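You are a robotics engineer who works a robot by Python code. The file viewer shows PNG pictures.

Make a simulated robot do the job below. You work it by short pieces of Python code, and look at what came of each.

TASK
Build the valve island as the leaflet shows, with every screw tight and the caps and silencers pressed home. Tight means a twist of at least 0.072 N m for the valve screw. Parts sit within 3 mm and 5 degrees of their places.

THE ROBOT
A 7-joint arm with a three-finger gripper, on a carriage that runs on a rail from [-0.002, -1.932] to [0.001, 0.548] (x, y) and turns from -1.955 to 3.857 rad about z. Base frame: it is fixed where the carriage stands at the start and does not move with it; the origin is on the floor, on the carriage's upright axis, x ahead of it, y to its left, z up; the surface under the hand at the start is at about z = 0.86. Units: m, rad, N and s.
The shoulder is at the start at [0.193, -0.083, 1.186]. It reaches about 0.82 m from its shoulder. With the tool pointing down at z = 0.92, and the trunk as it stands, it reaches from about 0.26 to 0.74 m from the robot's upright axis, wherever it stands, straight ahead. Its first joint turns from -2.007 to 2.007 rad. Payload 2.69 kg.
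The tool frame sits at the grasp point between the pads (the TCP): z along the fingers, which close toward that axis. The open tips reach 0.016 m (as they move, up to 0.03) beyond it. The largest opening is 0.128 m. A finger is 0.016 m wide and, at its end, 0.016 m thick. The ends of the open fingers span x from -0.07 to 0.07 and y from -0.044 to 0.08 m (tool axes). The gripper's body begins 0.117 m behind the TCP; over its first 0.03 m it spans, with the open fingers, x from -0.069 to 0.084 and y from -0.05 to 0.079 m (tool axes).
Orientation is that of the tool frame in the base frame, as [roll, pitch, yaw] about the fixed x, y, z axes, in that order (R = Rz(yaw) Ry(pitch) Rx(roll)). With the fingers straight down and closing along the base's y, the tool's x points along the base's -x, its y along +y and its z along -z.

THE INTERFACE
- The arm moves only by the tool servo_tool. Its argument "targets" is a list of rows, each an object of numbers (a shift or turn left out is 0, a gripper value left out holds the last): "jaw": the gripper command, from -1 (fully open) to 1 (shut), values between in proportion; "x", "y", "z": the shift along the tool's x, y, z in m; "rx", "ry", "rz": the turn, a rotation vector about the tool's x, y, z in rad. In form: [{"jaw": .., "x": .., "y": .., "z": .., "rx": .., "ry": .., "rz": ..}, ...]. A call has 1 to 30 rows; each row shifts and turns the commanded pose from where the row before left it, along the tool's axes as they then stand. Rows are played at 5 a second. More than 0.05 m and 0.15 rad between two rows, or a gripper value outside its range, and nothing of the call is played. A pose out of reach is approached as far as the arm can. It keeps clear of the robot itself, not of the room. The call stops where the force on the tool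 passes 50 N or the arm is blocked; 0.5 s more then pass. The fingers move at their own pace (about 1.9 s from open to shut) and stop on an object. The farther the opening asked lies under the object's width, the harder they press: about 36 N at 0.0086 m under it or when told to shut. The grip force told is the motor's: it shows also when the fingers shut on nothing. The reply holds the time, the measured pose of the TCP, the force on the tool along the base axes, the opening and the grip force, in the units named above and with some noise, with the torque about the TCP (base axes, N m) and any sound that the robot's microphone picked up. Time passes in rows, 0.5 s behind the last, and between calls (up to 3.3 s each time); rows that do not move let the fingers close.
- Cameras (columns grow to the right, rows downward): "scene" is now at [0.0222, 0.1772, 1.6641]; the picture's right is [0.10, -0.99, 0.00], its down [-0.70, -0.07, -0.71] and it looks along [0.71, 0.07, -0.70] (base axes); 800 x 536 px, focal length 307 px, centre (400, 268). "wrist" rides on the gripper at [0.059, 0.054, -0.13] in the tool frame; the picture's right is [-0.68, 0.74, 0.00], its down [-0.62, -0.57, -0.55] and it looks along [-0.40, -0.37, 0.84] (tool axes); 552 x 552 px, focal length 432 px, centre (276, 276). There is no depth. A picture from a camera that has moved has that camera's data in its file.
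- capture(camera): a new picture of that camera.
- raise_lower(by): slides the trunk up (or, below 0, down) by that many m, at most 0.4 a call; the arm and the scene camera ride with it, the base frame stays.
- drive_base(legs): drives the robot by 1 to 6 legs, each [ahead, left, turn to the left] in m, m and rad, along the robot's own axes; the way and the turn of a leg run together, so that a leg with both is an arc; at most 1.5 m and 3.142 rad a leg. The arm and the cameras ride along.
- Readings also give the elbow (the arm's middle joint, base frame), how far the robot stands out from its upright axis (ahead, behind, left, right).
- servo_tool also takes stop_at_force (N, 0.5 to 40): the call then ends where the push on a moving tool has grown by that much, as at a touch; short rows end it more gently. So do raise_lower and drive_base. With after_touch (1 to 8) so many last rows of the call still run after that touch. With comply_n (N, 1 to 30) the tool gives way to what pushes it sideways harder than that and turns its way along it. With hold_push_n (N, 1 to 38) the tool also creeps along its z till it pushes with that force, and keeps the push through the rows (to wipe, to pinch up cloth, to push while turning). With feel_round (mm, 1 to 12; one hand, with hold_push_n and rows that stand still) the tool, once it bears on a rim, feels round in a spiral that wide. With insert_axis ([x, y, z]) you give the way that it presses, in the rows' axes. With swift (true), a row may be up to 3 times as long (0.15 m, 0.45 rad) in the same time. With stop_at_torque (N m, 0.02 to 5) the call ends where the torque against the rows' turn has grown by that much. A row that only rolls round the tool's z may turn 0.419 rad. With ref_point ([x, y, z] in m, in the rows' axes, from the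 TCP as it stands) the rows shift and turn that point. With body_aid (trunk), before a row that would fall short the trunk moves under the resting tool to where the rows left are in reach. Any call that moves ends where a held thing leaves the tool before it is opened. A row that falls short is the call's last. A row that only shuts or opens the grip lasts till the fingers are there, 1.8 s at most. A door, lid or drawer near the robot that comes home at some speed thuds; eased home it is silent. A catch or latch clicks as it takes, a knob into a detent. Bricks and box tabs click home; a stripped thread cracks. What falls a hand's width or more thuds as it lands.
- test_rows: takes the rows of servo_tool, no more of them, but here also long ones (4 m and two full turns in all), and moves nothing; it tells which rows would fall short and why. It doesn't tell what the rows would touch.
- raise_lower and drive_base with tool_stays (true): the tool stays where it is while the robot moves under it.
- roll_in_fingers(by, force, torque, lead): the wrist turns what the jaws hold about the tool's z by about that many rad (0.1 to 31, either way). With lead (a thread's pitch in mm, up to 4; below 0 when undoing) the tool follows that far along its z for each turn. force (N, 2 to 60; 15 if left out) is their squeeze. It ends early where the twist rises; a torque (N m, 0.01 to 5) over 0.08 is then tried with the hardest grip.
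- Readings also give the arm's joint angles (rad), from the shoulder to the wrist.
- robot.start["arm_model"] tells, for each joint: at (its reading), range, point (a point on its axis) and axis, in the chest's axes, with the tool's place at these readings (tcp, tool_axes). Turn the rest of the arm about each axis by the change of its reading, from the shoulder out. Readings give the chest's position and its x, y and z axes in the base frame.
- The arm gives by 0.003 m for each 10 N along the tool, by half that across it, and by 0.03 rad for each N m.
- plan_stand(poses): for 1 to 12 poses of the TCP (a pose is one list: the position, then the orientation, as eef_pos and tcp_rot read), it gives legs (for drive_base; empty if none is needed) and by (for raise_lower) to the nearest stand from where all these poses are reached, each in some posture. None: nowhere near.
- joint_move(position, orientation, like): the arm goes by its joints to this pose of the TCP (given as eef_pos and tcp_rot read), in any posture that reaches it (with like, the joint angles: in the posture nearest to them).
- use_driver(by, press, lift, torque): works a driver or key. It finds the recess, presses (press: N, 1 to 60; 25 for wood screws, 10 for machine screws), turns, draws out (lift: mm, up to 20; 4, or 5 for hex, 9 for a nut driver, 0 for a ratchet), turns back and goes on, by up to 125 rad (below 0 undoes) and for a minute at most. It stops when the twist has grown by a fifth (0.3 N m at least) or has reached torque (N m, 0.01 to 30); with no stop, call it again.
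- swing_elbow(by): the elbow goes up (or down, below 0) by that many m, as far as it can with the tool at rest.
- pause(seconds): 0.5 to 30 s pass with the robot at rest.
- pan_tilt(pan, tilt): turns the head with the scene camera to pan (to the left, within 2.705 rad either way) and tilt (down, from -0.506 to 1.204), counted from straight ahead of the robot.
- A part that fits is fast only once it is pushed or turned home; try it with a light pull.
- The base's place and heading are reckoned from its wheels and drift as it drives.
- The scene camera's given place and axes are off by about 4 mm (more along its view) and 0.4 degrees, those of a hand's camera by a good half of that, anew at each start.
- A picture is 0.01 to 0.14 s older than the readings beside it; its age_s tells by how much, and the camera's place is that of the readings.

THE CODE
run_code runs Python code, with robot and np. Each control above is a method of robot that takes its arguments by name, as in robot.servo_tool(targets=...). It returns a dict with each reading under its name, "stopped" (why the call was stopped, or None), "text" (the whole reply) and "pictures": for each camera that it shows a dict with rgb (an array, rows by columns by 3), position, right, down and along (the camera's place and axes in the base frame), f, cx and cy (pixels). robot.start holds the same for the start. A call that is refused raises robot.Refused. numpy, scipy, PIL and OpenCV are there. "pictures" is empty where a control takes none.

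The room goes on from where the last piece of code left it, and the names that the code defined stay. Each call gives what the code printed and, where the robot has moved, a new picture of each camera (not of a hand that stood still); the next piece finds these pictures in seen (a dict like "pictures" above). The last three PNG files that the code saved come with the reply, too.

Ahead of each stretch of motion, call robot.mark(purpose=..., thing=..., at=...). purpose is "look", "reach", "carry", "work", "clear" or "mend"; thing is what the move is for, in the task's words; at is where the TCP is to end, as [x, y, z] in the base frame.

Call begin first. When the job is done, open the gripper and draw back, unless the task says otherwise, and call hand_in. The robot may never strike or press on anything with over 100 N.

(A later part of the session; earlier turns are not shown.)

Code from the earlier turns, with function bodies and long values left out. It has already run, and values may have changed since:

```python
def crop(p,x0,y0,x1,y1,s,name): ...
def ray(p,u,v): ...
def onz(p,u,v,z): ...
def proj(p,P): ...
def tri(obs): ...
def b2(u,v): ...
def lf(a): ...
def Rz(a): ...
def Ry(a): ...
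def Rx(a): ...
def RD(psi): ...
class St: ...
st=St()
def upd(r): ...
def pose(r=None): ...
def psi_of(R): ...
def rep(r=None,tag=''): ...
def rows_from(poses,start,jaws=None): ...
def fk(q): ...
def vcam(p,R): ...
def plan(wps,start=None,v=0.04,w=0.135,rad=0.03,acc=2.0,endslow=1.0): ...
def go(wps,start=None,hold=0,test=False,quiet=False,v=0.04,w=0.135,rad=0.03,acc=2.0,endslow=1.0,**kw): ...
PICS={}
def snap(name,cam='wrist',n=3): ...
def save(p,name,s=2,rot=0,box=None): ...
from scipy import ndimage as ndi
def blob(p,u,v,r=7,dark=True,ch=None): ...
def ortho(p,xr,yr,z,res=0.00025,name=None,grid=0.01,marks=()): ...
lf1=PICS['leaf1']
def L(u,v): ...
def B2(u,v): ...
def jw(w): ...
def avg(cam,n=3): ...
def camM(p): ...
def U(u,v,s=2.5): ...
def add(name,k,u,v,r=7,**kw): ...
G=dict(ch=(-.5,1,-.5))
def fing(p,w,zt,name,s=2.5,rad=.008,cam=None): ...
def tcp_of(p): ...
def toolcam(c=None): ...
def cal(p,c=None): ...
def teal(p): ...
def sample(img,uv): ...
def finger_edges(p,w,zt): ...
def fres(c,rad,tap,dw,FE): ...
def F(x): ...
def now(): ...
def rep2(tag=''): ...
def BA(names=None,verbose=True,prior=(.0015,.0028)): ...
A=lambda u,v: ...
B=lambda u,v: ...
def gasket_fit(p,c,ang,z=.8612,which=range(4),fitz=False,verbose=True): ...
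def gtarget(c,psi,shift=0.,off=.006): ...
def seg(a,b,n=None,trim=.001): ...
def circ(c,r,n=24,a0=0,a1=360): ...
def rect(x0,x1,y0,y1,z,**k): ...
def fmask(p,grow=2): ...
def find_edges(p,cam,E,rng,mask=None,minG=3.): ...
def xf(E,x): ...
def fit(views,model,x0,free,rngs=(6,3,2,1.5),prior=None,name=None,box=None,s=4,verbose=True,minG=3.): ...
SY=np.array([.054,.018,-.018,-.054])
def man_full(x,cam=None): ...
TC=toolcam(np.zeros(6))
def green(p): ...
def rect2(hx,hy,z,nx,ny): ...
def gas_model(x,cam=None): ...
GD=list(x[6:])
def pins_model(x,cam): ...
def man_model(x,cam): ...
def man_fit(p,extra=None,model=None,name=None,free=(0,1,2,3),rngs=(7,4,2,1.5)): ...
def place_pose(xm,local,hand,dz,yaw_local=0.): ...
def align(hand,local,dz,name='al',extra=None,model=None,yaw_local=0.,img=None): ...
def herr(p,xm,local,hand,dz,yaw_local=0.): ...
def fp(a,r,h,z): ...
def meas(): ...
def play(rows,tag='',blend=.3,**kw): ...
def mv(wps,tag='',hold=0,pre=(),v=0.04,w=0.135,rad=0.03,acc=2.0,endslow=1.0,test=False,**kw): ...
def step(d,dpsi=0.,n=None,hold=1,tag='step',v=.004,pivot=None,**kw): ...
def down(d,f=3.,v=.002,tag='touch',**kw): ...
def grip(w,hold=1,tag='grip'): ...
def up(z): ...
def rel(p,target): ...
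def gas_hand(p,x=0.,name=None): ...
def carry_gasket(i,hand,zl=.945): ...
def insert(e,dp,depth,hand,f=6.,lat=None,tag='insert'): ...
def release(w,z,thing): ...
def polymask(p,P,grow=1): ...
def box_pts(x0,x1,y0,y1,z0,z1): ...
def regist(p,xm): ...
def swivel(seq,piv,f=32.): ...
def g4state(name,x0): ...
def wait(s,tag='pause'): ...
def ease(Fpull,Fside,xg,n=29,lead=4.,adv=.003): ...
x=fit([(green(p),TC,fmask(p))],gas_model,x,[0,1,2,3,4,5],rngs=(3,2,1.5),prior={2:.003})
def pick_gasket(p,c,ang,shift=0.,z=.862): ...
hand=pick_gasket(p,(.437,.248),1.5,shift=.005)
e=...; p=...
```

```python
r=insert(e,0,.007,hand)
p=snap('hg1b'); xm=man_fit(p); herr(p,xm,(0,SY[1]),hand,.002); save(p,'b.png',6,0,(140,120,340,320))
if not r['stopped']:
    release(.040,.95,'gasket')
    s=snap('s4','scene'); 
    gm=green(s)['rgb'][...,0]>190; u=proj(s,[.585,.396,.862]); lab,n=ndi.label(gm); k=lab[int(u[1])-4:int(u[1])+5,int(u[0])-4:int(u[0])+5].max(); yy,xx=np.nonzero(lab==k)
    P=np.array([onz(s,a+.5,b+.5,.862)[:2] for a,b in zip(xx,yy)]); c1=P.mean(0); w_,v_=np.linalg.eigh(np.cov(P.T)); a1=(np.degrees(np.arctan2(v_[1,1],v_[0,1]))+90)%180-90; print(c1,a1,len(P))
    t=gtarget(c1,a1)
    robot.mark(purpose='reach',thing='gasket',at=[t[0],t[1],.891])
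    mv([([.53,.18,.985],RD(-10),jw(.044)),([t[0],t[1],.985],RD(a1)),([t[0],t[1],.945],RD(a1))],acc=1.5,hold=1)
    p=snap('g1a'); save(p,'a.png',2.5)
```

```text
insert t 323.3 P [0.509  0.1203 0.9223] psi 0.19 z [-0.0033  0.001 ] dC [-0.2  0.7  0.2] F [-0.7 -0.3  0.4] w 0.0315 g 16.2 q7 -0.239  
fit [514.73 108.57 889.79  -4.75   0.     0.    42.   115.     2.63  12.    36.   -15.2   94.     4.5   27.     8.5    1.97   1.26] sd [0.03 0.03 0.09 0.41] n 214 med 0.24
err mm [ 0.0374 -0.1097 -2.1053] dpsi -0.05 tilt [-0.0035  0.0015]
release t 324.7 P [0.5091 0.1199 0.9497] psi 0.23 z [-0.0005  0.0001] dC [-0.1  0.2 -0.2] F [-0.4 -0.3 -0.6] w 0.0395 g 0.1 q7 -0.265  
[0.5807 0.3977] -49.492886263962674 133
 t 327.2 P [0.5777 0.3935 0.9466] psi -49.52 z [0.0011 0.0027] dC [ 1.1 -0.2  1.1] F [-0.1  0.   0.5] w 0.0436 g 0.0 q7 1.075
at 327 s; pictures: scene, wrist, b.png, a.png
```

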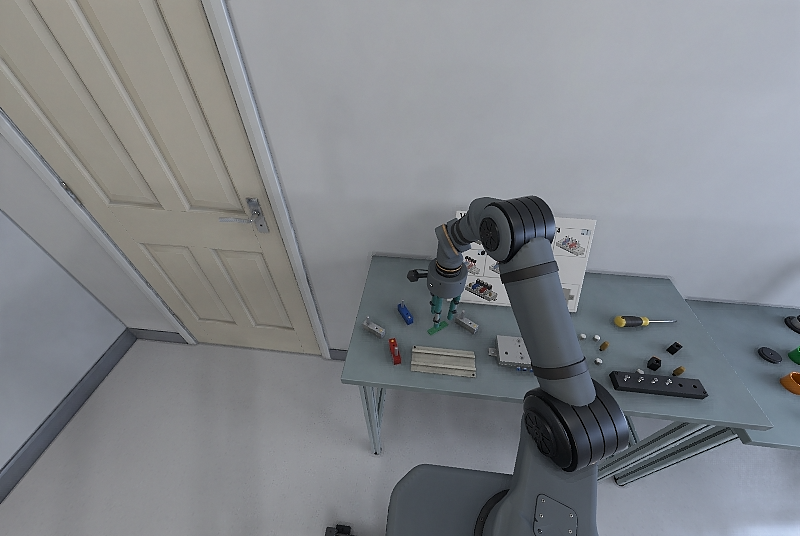

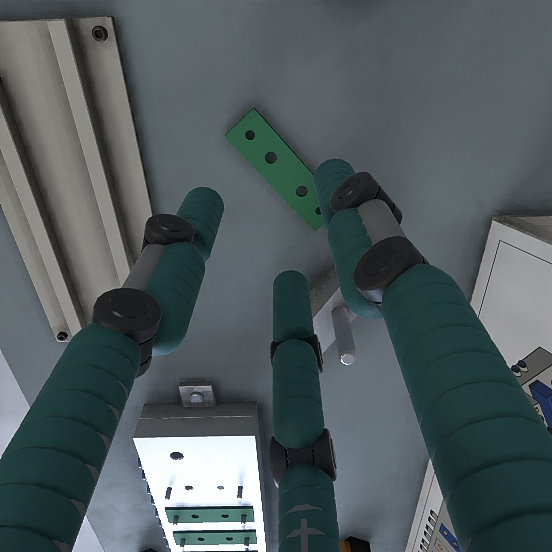

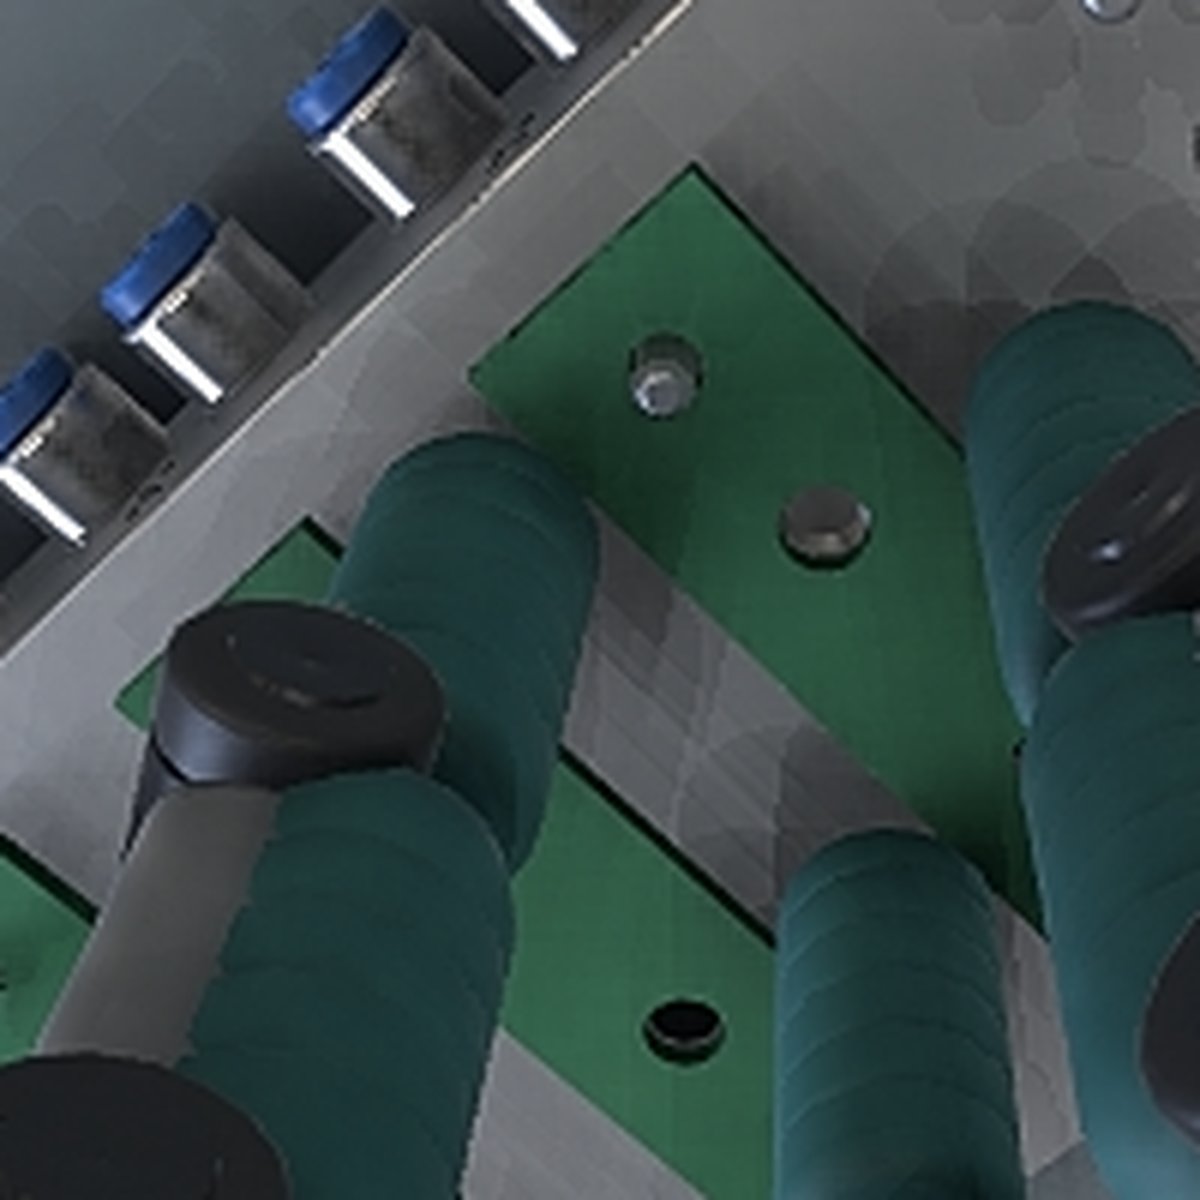

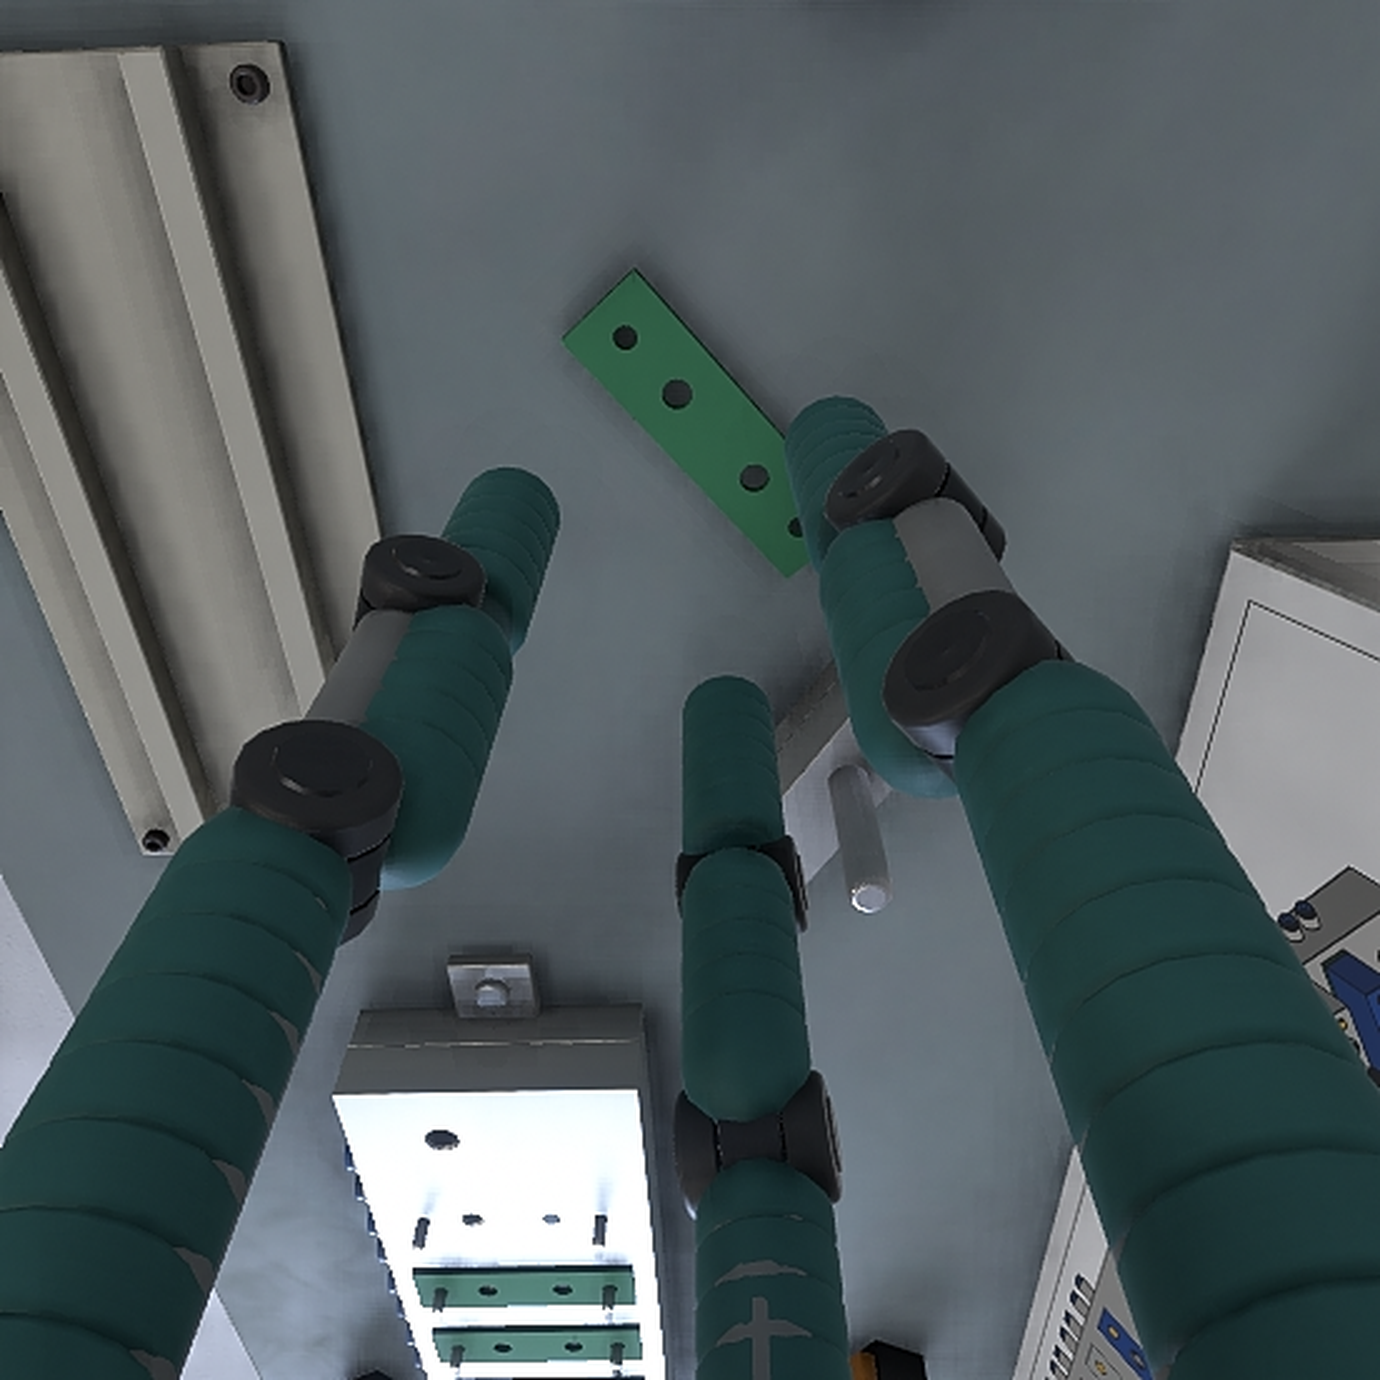

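```python
h0=[onz(p,*blob(p,*uv,9,**G)[:2],.862) for uv in[U(677,394),U(754,477)]]; c1=(h0[0]+h0[1])[:2]/2; print(c1)
hand=pick_gasket(p,c1,-49.5)
if hand and .030<st.r['gripper_width']<.034:
    p,xm,(e,dp)=carry_gasket(0,hand,zl=.965); gas_hand(p,hand[0]); save(p,'b.png',8,0,(180,120,340,280))
```

```text
[0.5831 0.3951]
gasket [0.5831 0.395 ] ang -50.06 [] holes [(0, np.float64(4.7)), (1, np.float64(6.0)), (2, np.float64(5.9))] res [-0.1 -0.1 -0.   0.   0.1  0.1]
 t 328.6 P [0.5776 0.3908 0.8954] psi -49.98 z [-0.0005  0.0051] dC [ 0.3 -0.5 -0. ] F [ 0.7 -1.4 -0.4] w 0.0441 g 0.0 q7 1.122  
gasket [0.5826 0.3948] ang -50.15 [] holes [(0, np.float64(4.6)), (1, np.float64(5.8)), (2, np.float64(5.8))] res [ 0.1  0.1  0.1  0.1 -0.2 -0.2]
touch t 330.1 P [0.5776 0.3909 0.8902] psi -49.94 z [-0.0002  0.0036] dC [ 0.3 -0.4  0. ] F [-1.  -0.3 -0.3] w 0.0441 g 0.1 q7 1.129 STOP: stopped in row 5: the force on the tool changed by as much as was asked; the commanded pose now lies on the row's line, as far along as the tool got 
grip t 331.0 P [0.5776 0.3909 0.8902] psi -49.94 z [-0.0003  0.0036] dC [ 0.2 -0.3 -0. ] F [-0.24  0.08  0.09] w 0.0314 g 15.3 q7 1.129  
fit [-0.65  6.34 28.6   7.07  0.    0.   35.31 10.13  1.92  2.6  12.02] sd [0.04 0.05 2.56] n 91 med 0.30
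 t 333.9 P [0.5151 0.1547 0.9319] psi -0.15 z [ 0.0006 -0.0006] dC [0.  0.  0.2] F [ 0.23 -0.11 -0.23] w 0.0321 g 14.9 q7 -0.159  
fit [515.56 108.24 889.19  -3.15   0.     0.    42.   115.     2.63  12.    36.   -15.2   94.     4.5   27.     8.5    1.97   1.26] sd [0.03 0.02 0.06 0.42] n 163 med 0.14
err mm [-0.1835  1.0895 -2.9487] dpsi 0.25 tilt [ 0.0002 -0.0006]
fit [-0.63  6.36 28.6   7.57  0.    0.   35.31 10.13  1.92  2.6  12.02] sd [0.05 0.05 2.28] n 95 med 0.26
at 334 s; pictures: scene, wrist, b.png
```

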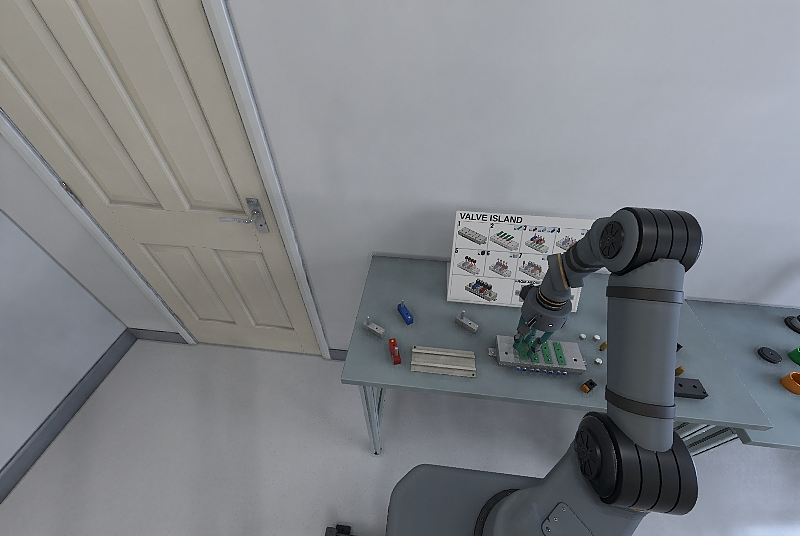

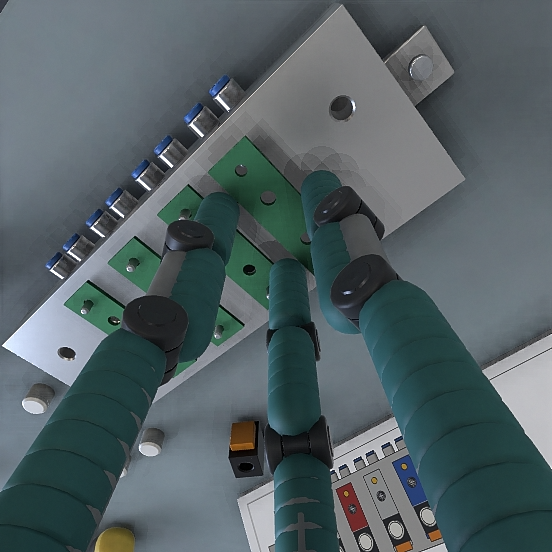

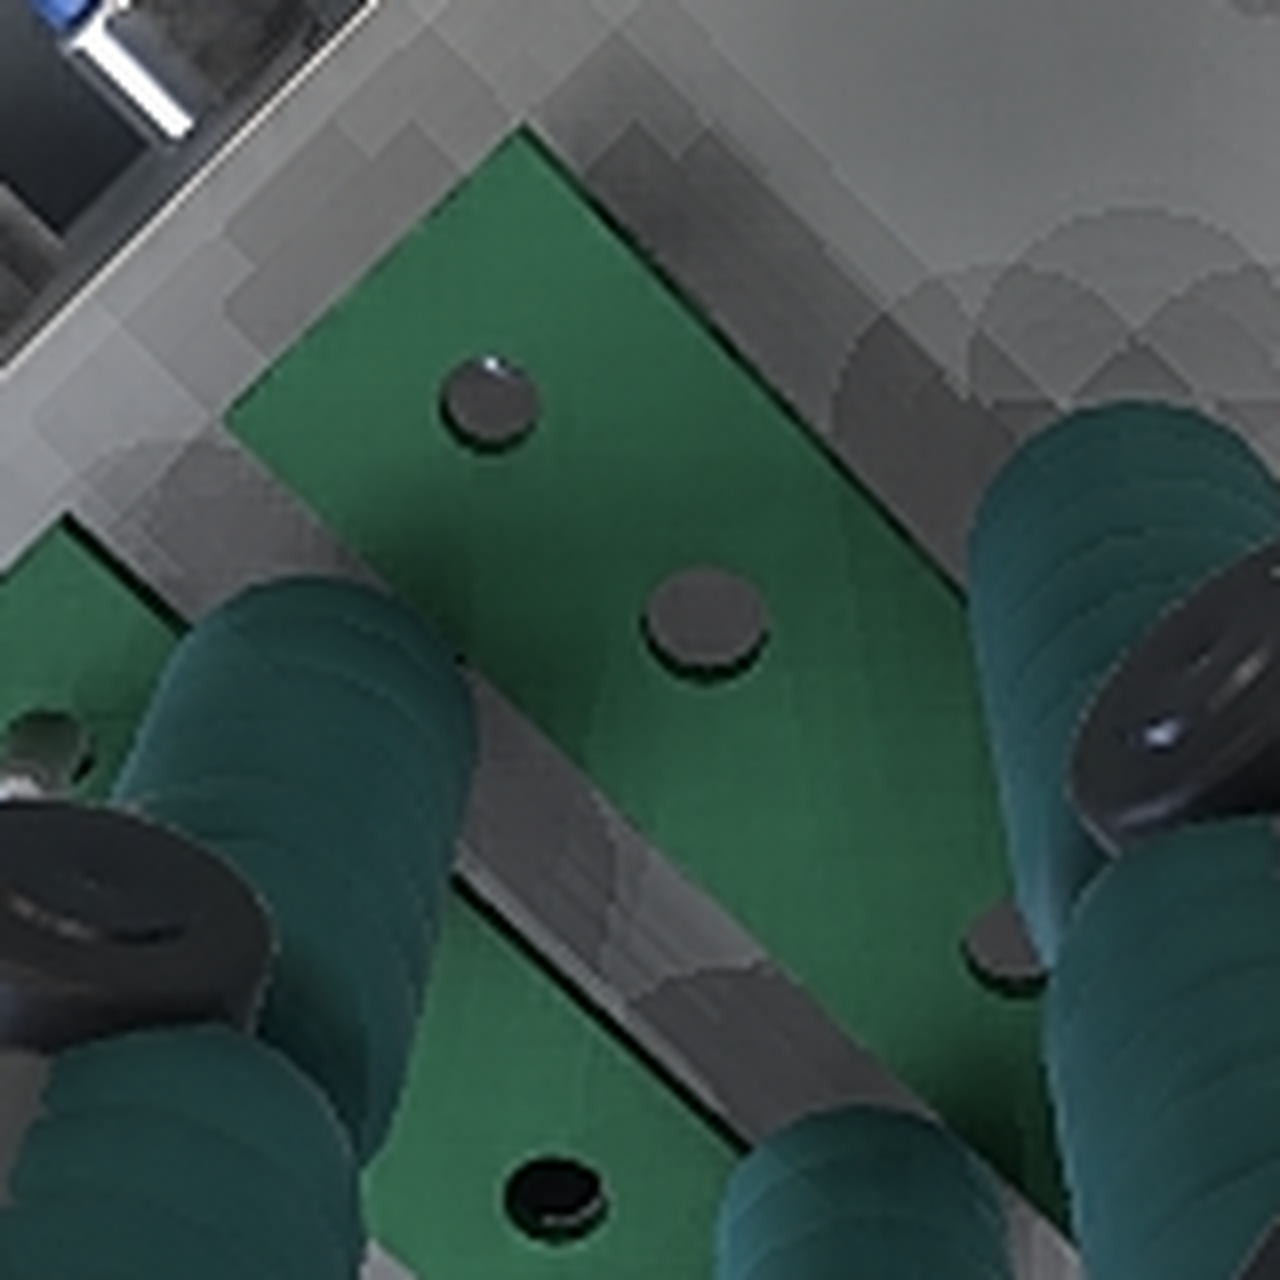

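```python
r=insert(e,dp*.7,.007,hand)
p=snap('hg0b'); xm=man_fit(p); herr(p,xm,(0,SY[0]),hand,.002); save(p,'b.png',6,0,(140,120,340,320))
print('stem top',tri([(PICS['g1a'],869/2.5,897/2.5),(lf1,552-113/2.5,552-1192/2.5)]))
print('button',tri([(PICS['g4g'],601/2.5,1238/2.5),(lf1,552-243/2.5,552-1339/2.5),(PICS['g4p'],1336/2.5,906/2.5)]))
print('screw',tri([(PICS['g4g'],630/2.5,1263/2.5),(lf1,552-209/2.5,552-1310/2.5)]))
s=snap('s5','scene',n=5); ortho(s,(.42,.70),(.25,.66),.886,res=.0003,name='a.png',grid=.02)
```

```text
insert t 335.0 P [0.5145 0.1559 0.9233] psi -0.09 z [-0.0003 -0.0028] dC [-0.4  0.1  1.5] F [ 0.9 -2.4  0.8] w 0.0321 g 14.5 q7 -0.136  
fit [515.36 106.71 889.06  -1.93   0.     0.    42.   115.     2.63  12.    36.   -15.2   94.     4.5   27.     8.5    1.97   1.26] sd [0.03 0.02 0.06 0.37] n 167 med 0.13
err mm [ 0.1014 -0.412  -3.8994] dpsi 0.27 tilt [ 0.0003 -0.003 ]
stem top (array([0.6096, 0.3221, 0.9207]), [0.00029, 0.00029])
button (array([0.5854, 0.2838, 0.8864]), [0.00106, 0.00078, 0.00054])
screw (array([0.5935, 0.2964, 0.8854]), [0.00103, 0.00103])
at 335 s; pictures: scene, wrist, b.png, a.png
```

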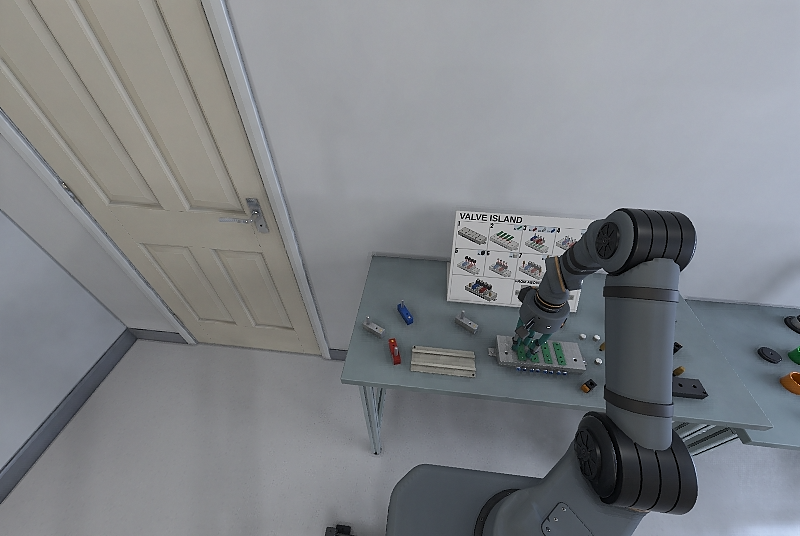

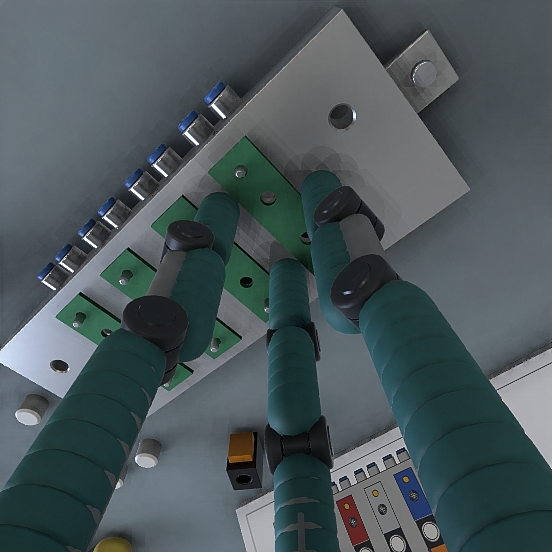

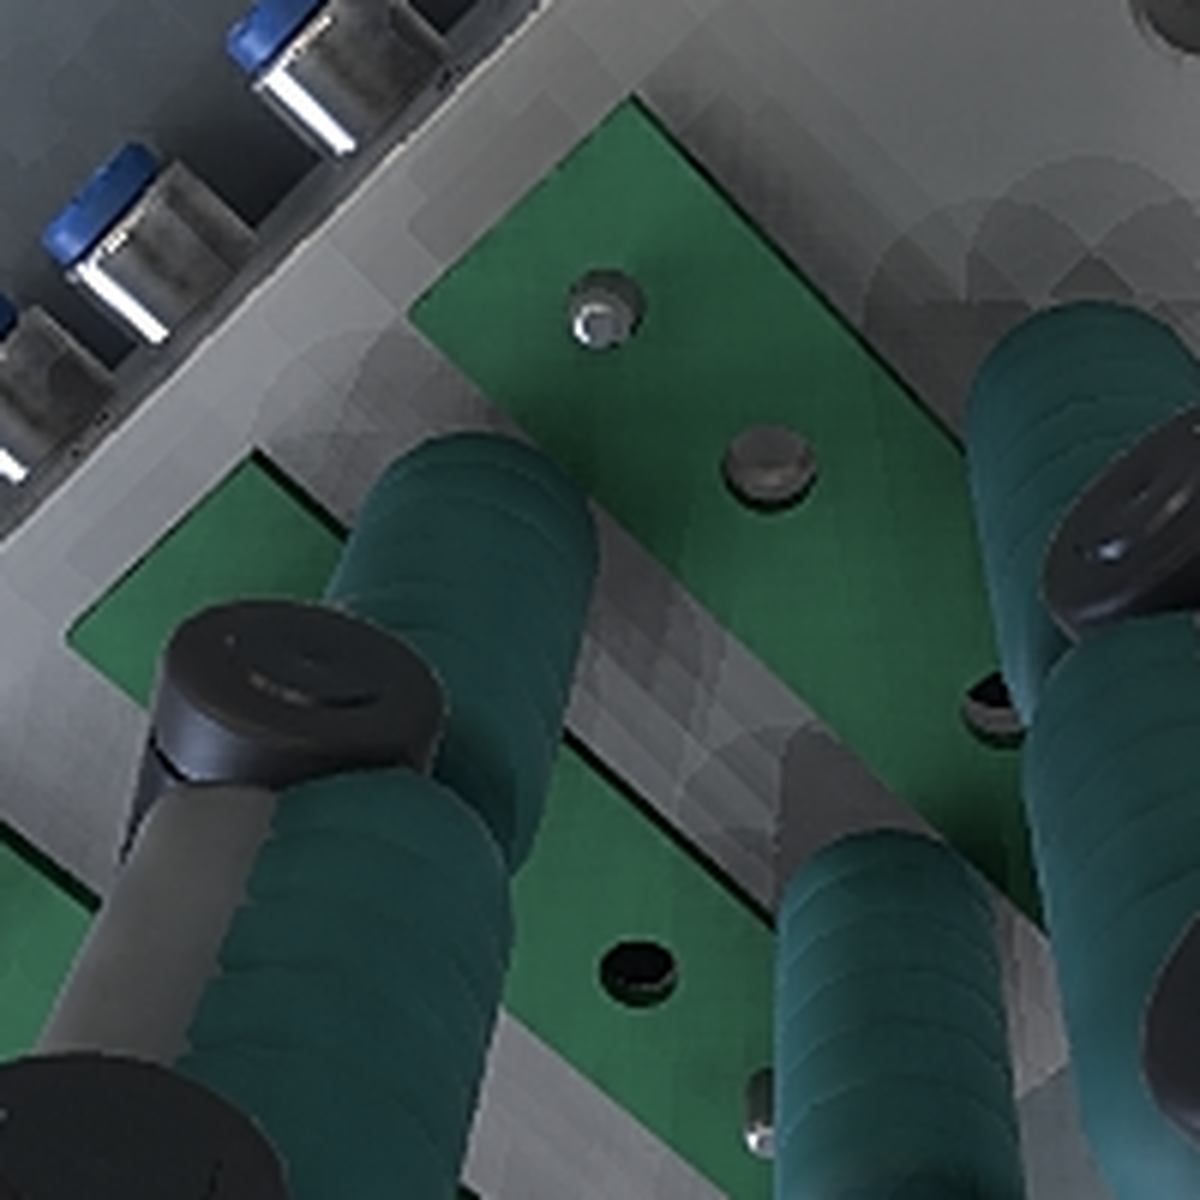

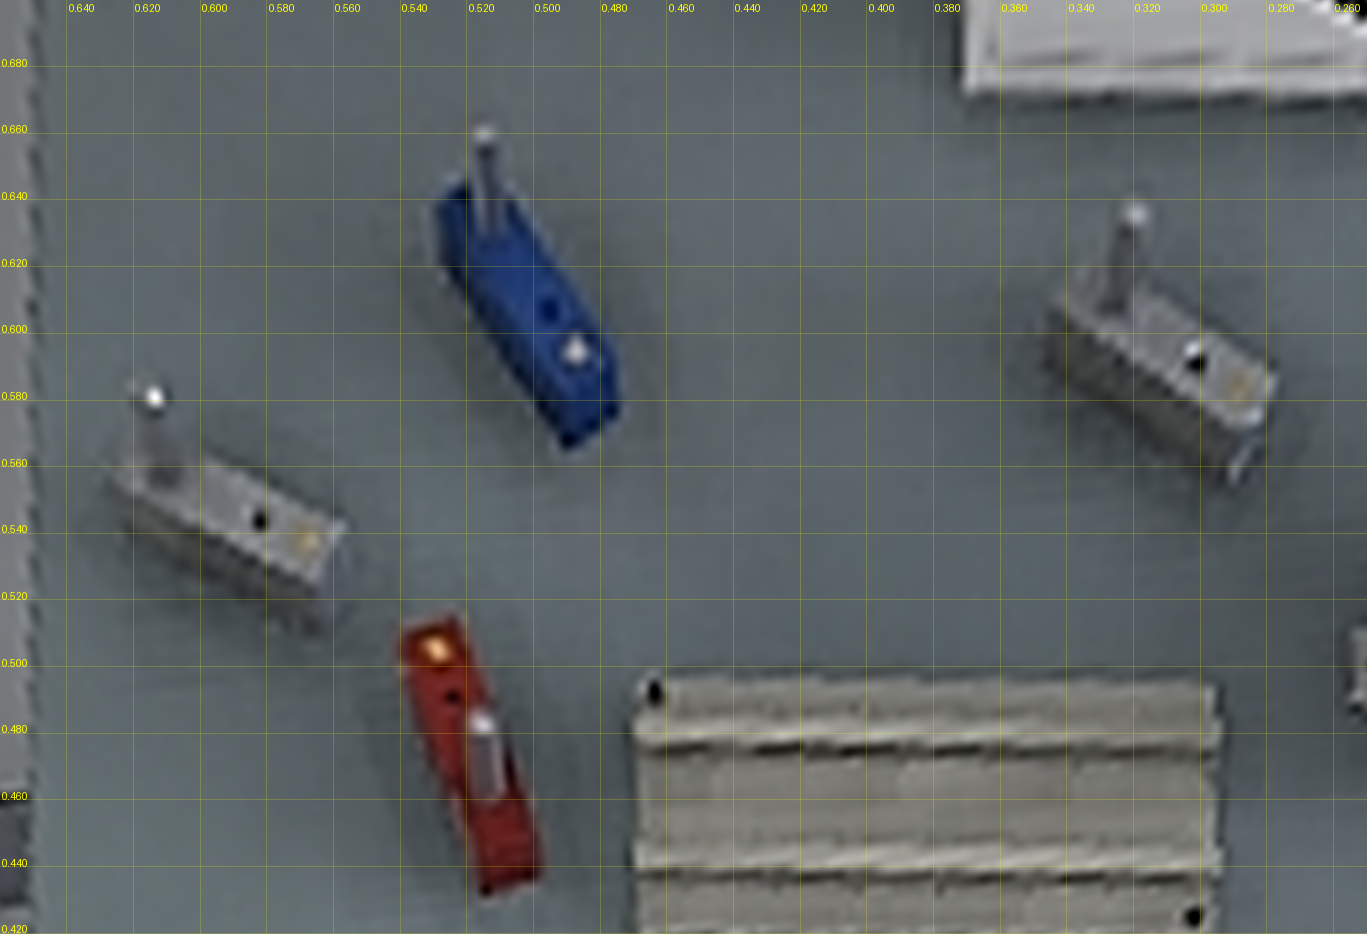

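```python
release(.038,.95,'gasket')
robot.mark(purpose='reach',thing='grey valve',at=[.6096,.3221,.921])
mv([([.53,.18,.985],RD(15),jw(.034)),([.6096,.3221,.985],RD(100.3),jw(.028)),([.6096,.3221,.965],RD(100.3))],acc=1.5,hold=1)
p=snap('v4a'); save(p,'a.png',2.5); save(p,'b.png',6,0,(190,70,370,300))
```

```text
release t 336.3 P [0.5151 0.1562 0.9514] psi 0.46 z [ 0.0017 -0.0038] dC [0.1 0.3 1. ] F [1.2 0.4 0.9] w 0.038 g 0.1 q7 -0.175  
 t 339.9 P [0.6104 0.322  0.9646] psi 100.33 z [ 0.003 -0.003] dC [ 0.6 -0.1 -0.3] F [-0.5  0.6 -0.6] w 0.0288 g 0.0 q7 -1.714
at 340 s; pictures: scene, wrist, a.png, b.png
```

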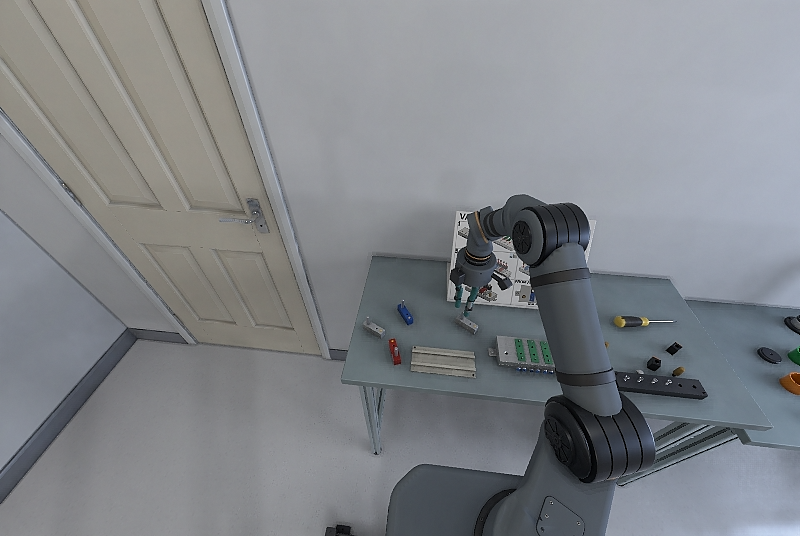

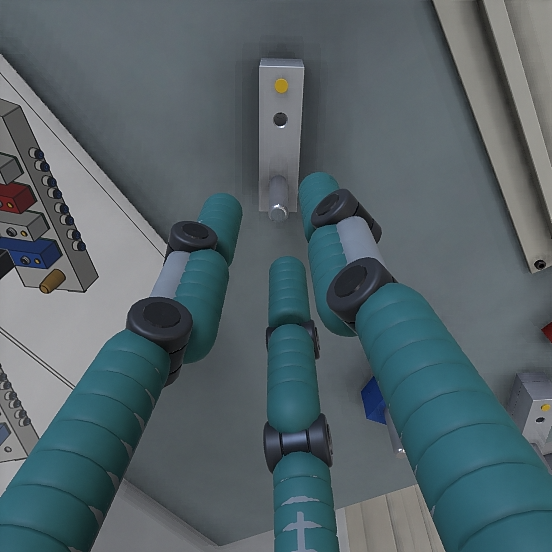

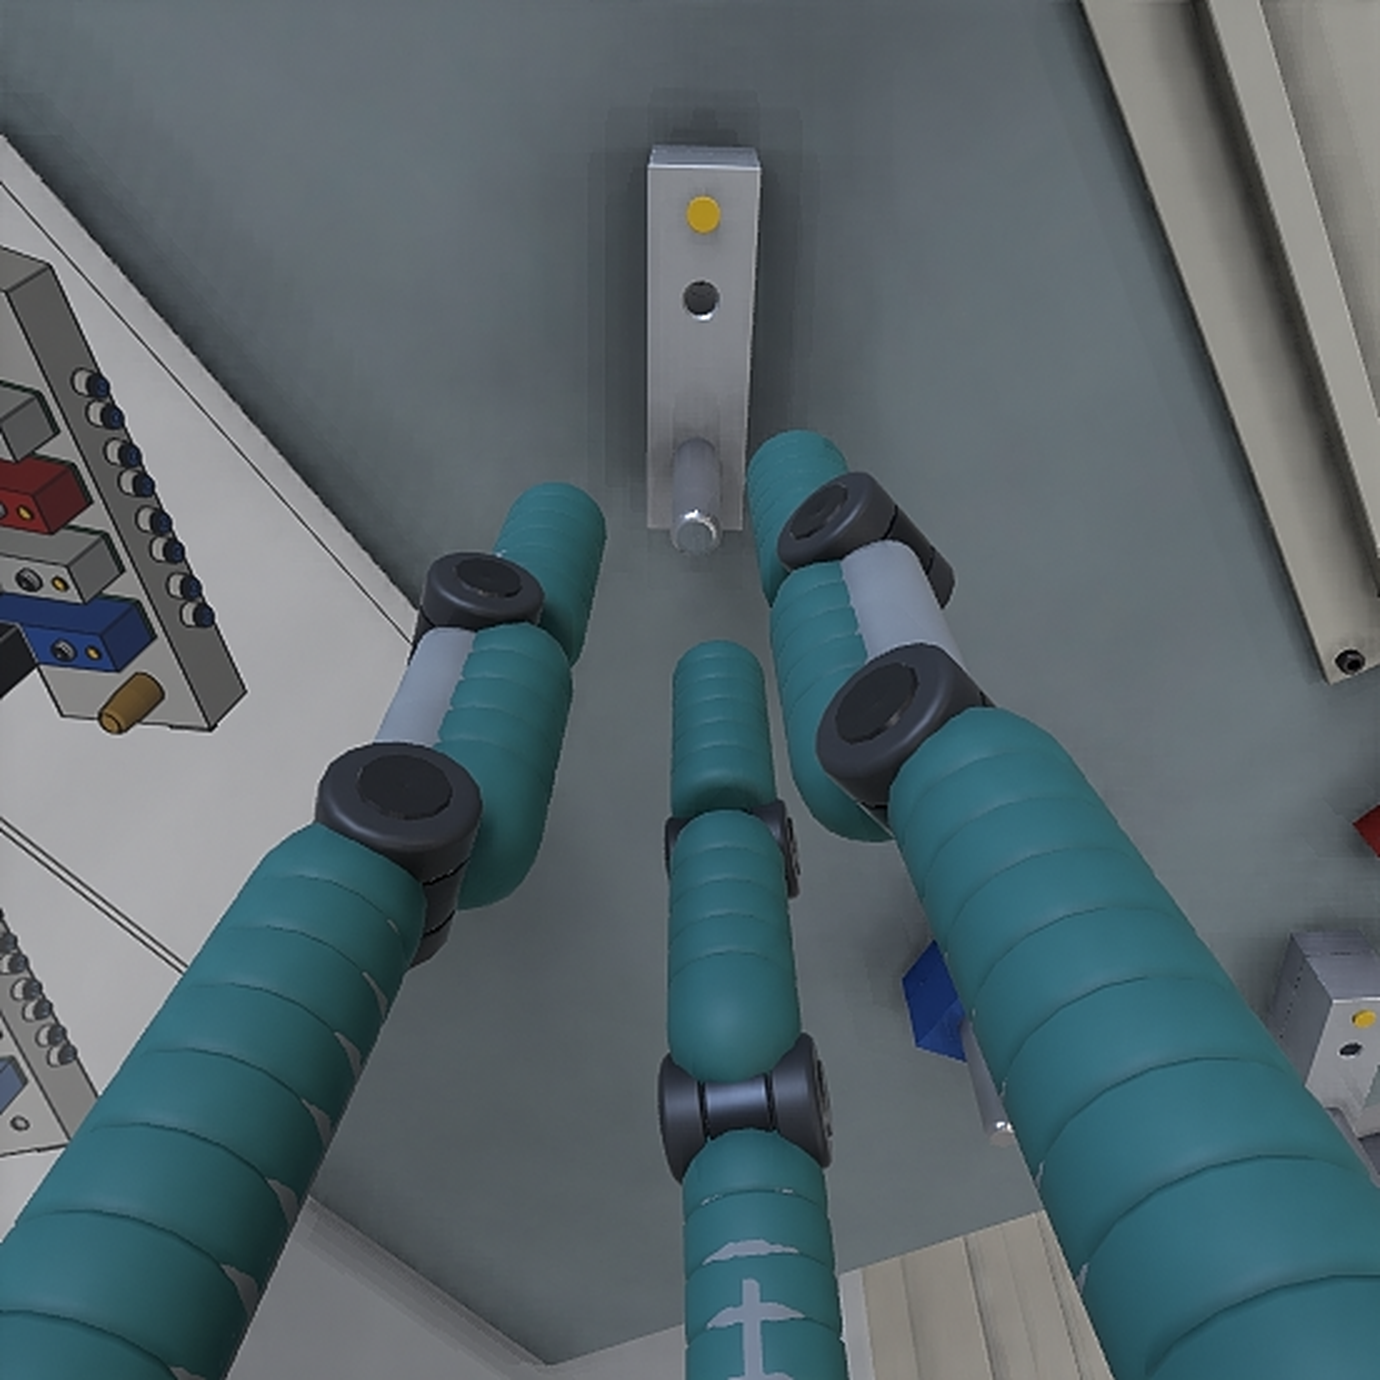

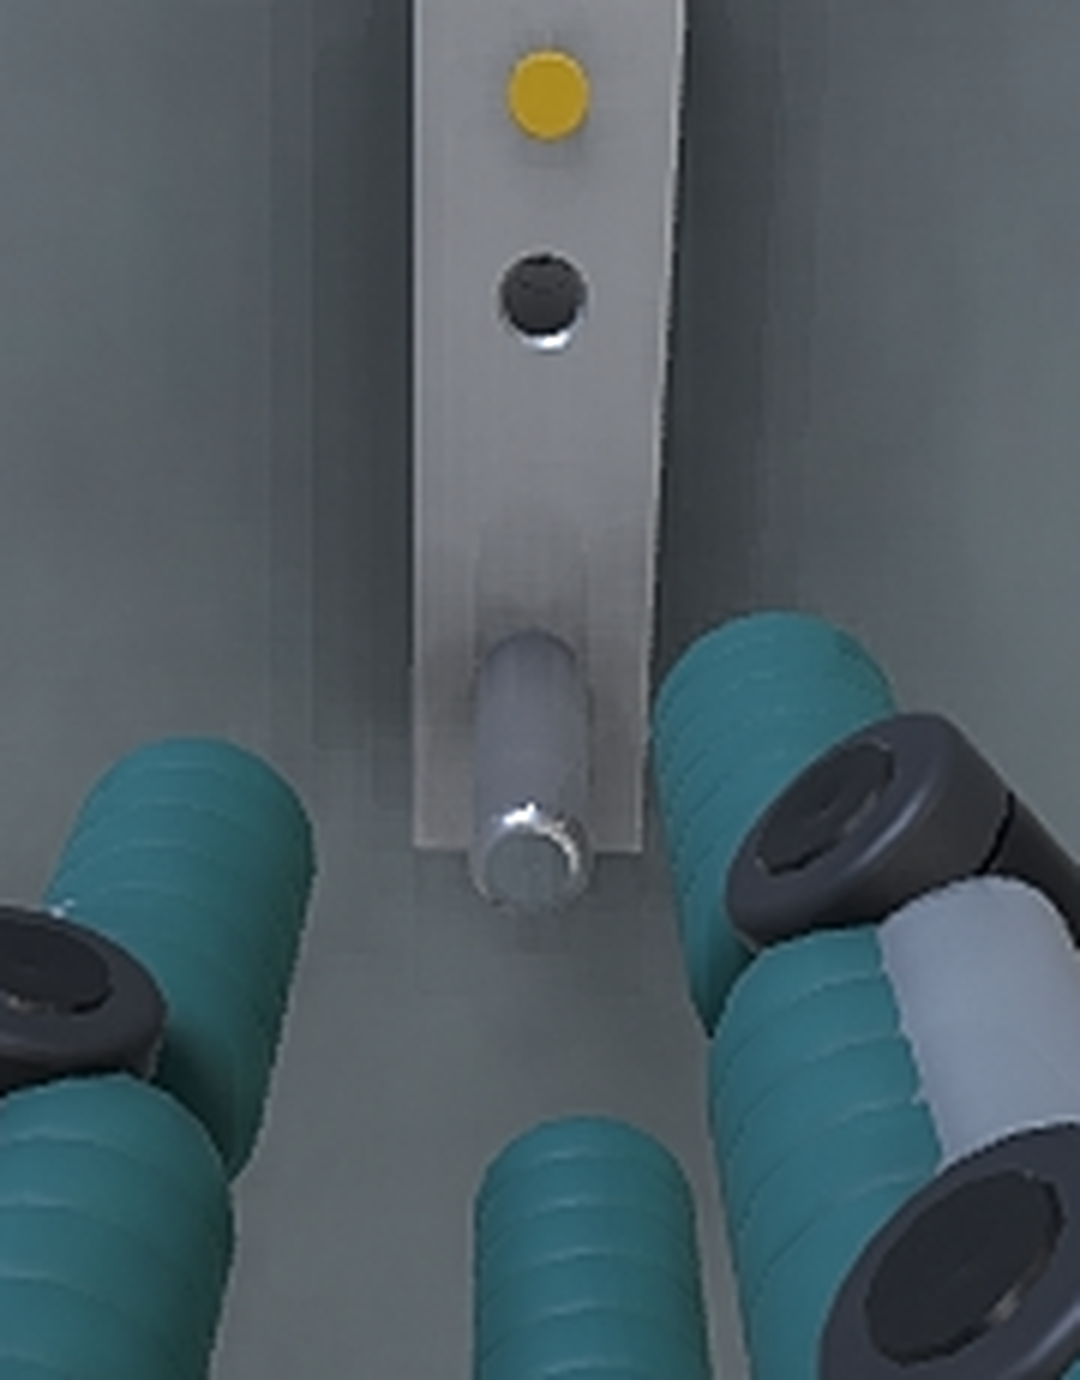

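```python
def valve_model(x,cam):
    # origin: stem axis at the body's top; +x toward the stem end
    xf_,xb,hy,xs,rs,xbu,rb,hb,hst,rst,rt=x[6:17]
    E=[seg((xf_,-hy,0),(xb,-hy,0),30),seg((xf_,hy,0),(xb,hy,0),30),seg((xf_,-hy,0),(xf_,hy,0),10),seg((xb,-hy,0),(xb,-.006,0),3,.0005),seg((xb,.006,0),(xb,hy,0),3,.0005),circ((xs,0,0),rs),circ((xbu,0,hb),rb),circ((0,0,hst),rt,16)]
    E=xf(np.vstack(E),x); c=x[:3]; ax=xf(np.array([[0,0,0,0,0,1.]]),x)[0,3:]; d=c-cam['position']; n=np.cross(ax,d); n/=np.linalg.norm(n)
    return np.vstack([E]+[seg(c+s*rst*n+.002*ax,c+s*rst*n+(hst-.002)*ax,10) for s in(-1,1)])
p=PICS['v4a']
x0=[.6096,.3221,.8858,np.radians(57.7),0,0,-.053,.017,.01,-.030,.0032,-.045,.003,.001,.035,.0045,.0033]
x=fit([(p,p,fmask(p))],valve_model,x0,[0,1,3],rngs=(8,5,3))
x=fit([(p,p,fmask(p))],valve_model,x,[0,1,2,3,7,9,10,11,12,14,15,16],rngs=(3,2,1.5),name='a.png',s=7)
```

```text
fit [609.55 322.53 885.8  984.7    0.     0.   -53.    17.    10.   -30.     3.2  -45.     3.     1.    35.     4.5    3.3 ] sd [0.04 0.04 1.19] n 146 med 0.19
fit [609.67 322.68 885.25 984.08   0.     0.   -53.    16.93  10.   -30.31   3.15 -45.09   2.94   1.    39.64   4.36   3.35] sd [0.07 0.09 0.64 1.2  0.26 0.12 0.05 0.1  0.04 0.61 0.06 0.1 ] n 149 med 0.11
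at 340 s; pictures: a.png
```

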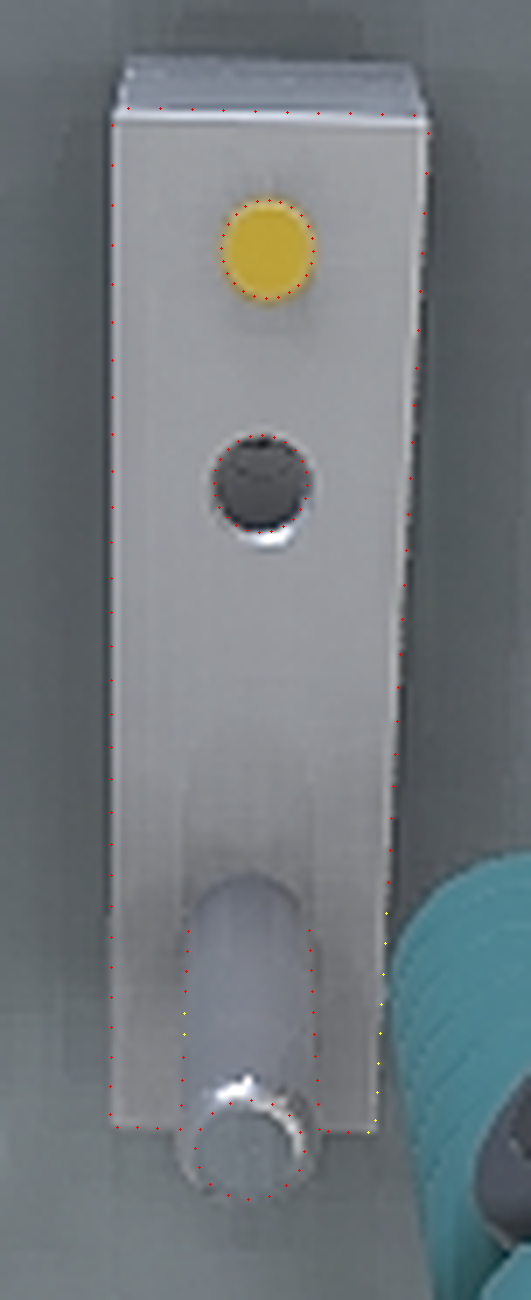

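```python
def valve_model(x,cam,stem=True):
    # origin: middle of the body's top; +x toward the stem end
    xst,hx,hy,xs,rs,xbu,rb,hb,hst,rst,rt=x[6:17]
    E=[seg((-hx,-hy,0),(hx,-hy,0),30),seg((-hx,hy,0),(hx,hy,0),30),seg((-hx,-hy,0),(-hx,hy,0),10),circ((xs,0,0),rs,12,90,270),circ((xbu,0,hb),rb)]
    if not stem: return xf(np.vstack(E),x)
    E+=[seg((hx,-hy,0),(hx,-.006,0),3,.0005),seg((hx,.006,0),(hx,hy,0),3,.0005),circ((xst,0,hst),rt,16),circ((xst,0,0),rst,10,115,245)]
    E=xf(np.vstack(E),x); o=xf(np.array([[xst,0,0,0,0,1.]]),x)[0]; c,ax=o[:3],o[3:]; d=c-cam['position']; n=np.cross(ax,d); n/=np.linalg.norm(n)
    return np.vstack([E]+[seg(c+s*rst*n+.002*ax,c+s*rst*n+(hst-.002)*ax,10) for s in(-1,1)])
a_=np.array([np.cos(x[3]),np.sin(x[3]),0])
x0=list(x[:3]-.018*a_)+[x[3],0,0,.019,.035,.01,-.012,.0033,-.027,.003,.001,.037,.0044,.0033]
xv=fit([(p,p,fmask(p))],valve_model,x0,[0,1,2,3,6,10,11,12,14,15,16],rngs=(3,2,1.5),name='a.png',s=7)
VD=list(xv[6:])
def stem_of(x): return xf(np.array([[x[6],0,0,0,0,1.]]),x)[0,:3]
print(stem_of(xv),tcp_of(p)[0])
```

```text
fit [599.7  307.71 885.14 984.15   0.     0.    19.22  35.    10.   -12.     3.39 -27.09   2.94   1.    37.53   4.41   3.44] sd [0.06 0.09 0.36 1.14 0.16 0.08 0.09 0.04 0.45 0.07 0.09] n 145 med 0.11
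[0.6103 0.3237 0.8851] [0.6105 0.3221 0.9651]
at 340 s; pictures: a.png
```

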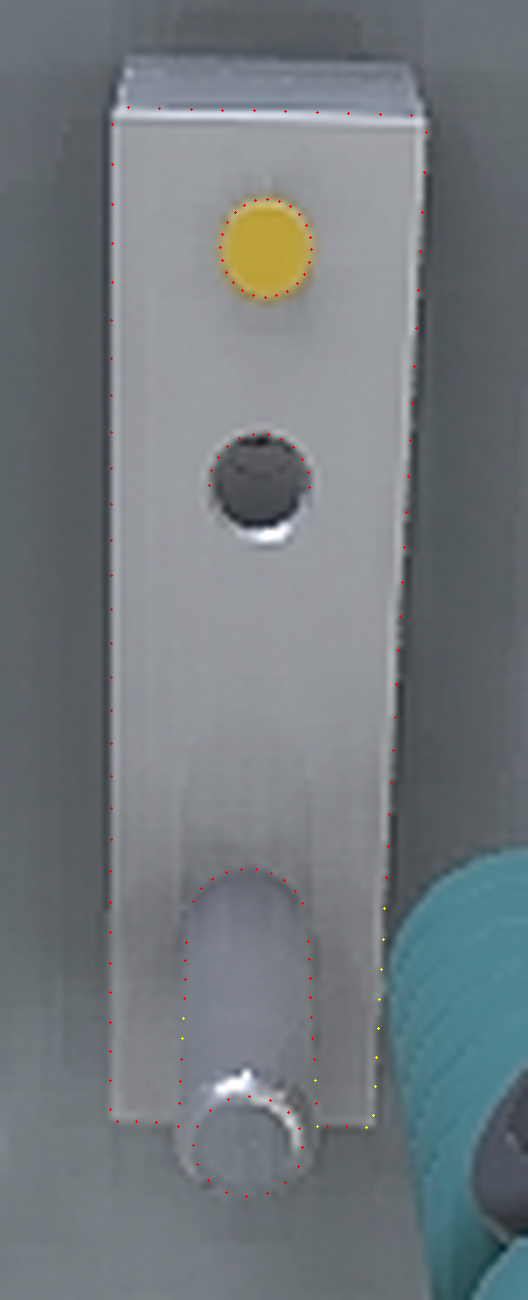

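```python
VD=[.019,.035,.01,-.012,.0034,-.027,.00294,.001,.0375,.00441,.00344]
def valve_hand(p,name=None,verbose=True):
    # tool frame, flipped so that the model's z points away from the tips
    cam=dict(TC); Fm=np.diag([-1.,1,-1])
    for k in('position','right','down','along'): cam[k]=Fm@TC[k]
    a=np.radians(-42.6); x0=[-.019*np.cos(a),-.019*np.sin(a),-.0335,a,0,0]+VD
    m=lambda x,c: valve_model(x,c,False); fm=fmask(p,3)
    x=fit([(p,cam,fm)],m,x0,[0,1,3],rngs=(12,8,4,2),verbose=False)
    x=fit([(p,cam,fm)],m,x,[0,1,2,3],rngs=(2,1.5),name=name,s=8,verbose=verbose)
    print('stem in hand',np.round(stem_of(x)*1000,2),'yaw %.2f'%np.degrees(x[3]))
    return [-x[0],x[1],-x[2],-x[3]]
def pick_valve(p,xv,thing):
    s=stem_of(xv); T=rel(p,[s[0],s[1],xv[2]+.0335]); R=RD(np.degrees(xv[3])+42.6)
    robot.mark(purpose='reach',thing=thing,at=list(T))
    r=mv([([T[0],T[1],st.C[0][2]-.008],R),(T,R)],v=.02,rad=.005,hold=1)
    if np.linalg.norm(r['wrist_force'])>3: print('CHECK'); return
    p=snap('vb'); grip(0,hold=1)
    p=snap('vc'); return valve_hand(p,'a.png')
hand=pick_valve(p,xv,'grey valve'); save(PICS['vb'],'b.png',4,0,(150,40,400,330))
```

```text
t 341.2 P [0.61   0.3238 0.9185] psi 99.10 z [ 0.0047 -0.0031] dC [0.2 0.1 0.1] F [-0.2  0.2 -0.5] w 0.0288 g 0.0 q7 -1.644  
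grip t 342.4 P [0.61   0.3238 0.9186] psi 99.04 z [ 0.005  -0.0027] dC [0.2 0.1 0.1] F [-0.12 -0.02  0.09] w 0.0086 g 35.9 q7 -1.644  
fit [ -14.41   12.62  -34.06 -713.84    0.      0.     19.     35.     10.    -12.      3.4   -27.      2.94    1.     37.5     4.41    3.44] sd [0.08 0.07 0.42 2.46] n 80 med 0.12
stem in hand [ -0.05   0.18 -34.06] yaw -40.90
at 342 s; pictures: scene, wrist, a.png, b.png
```

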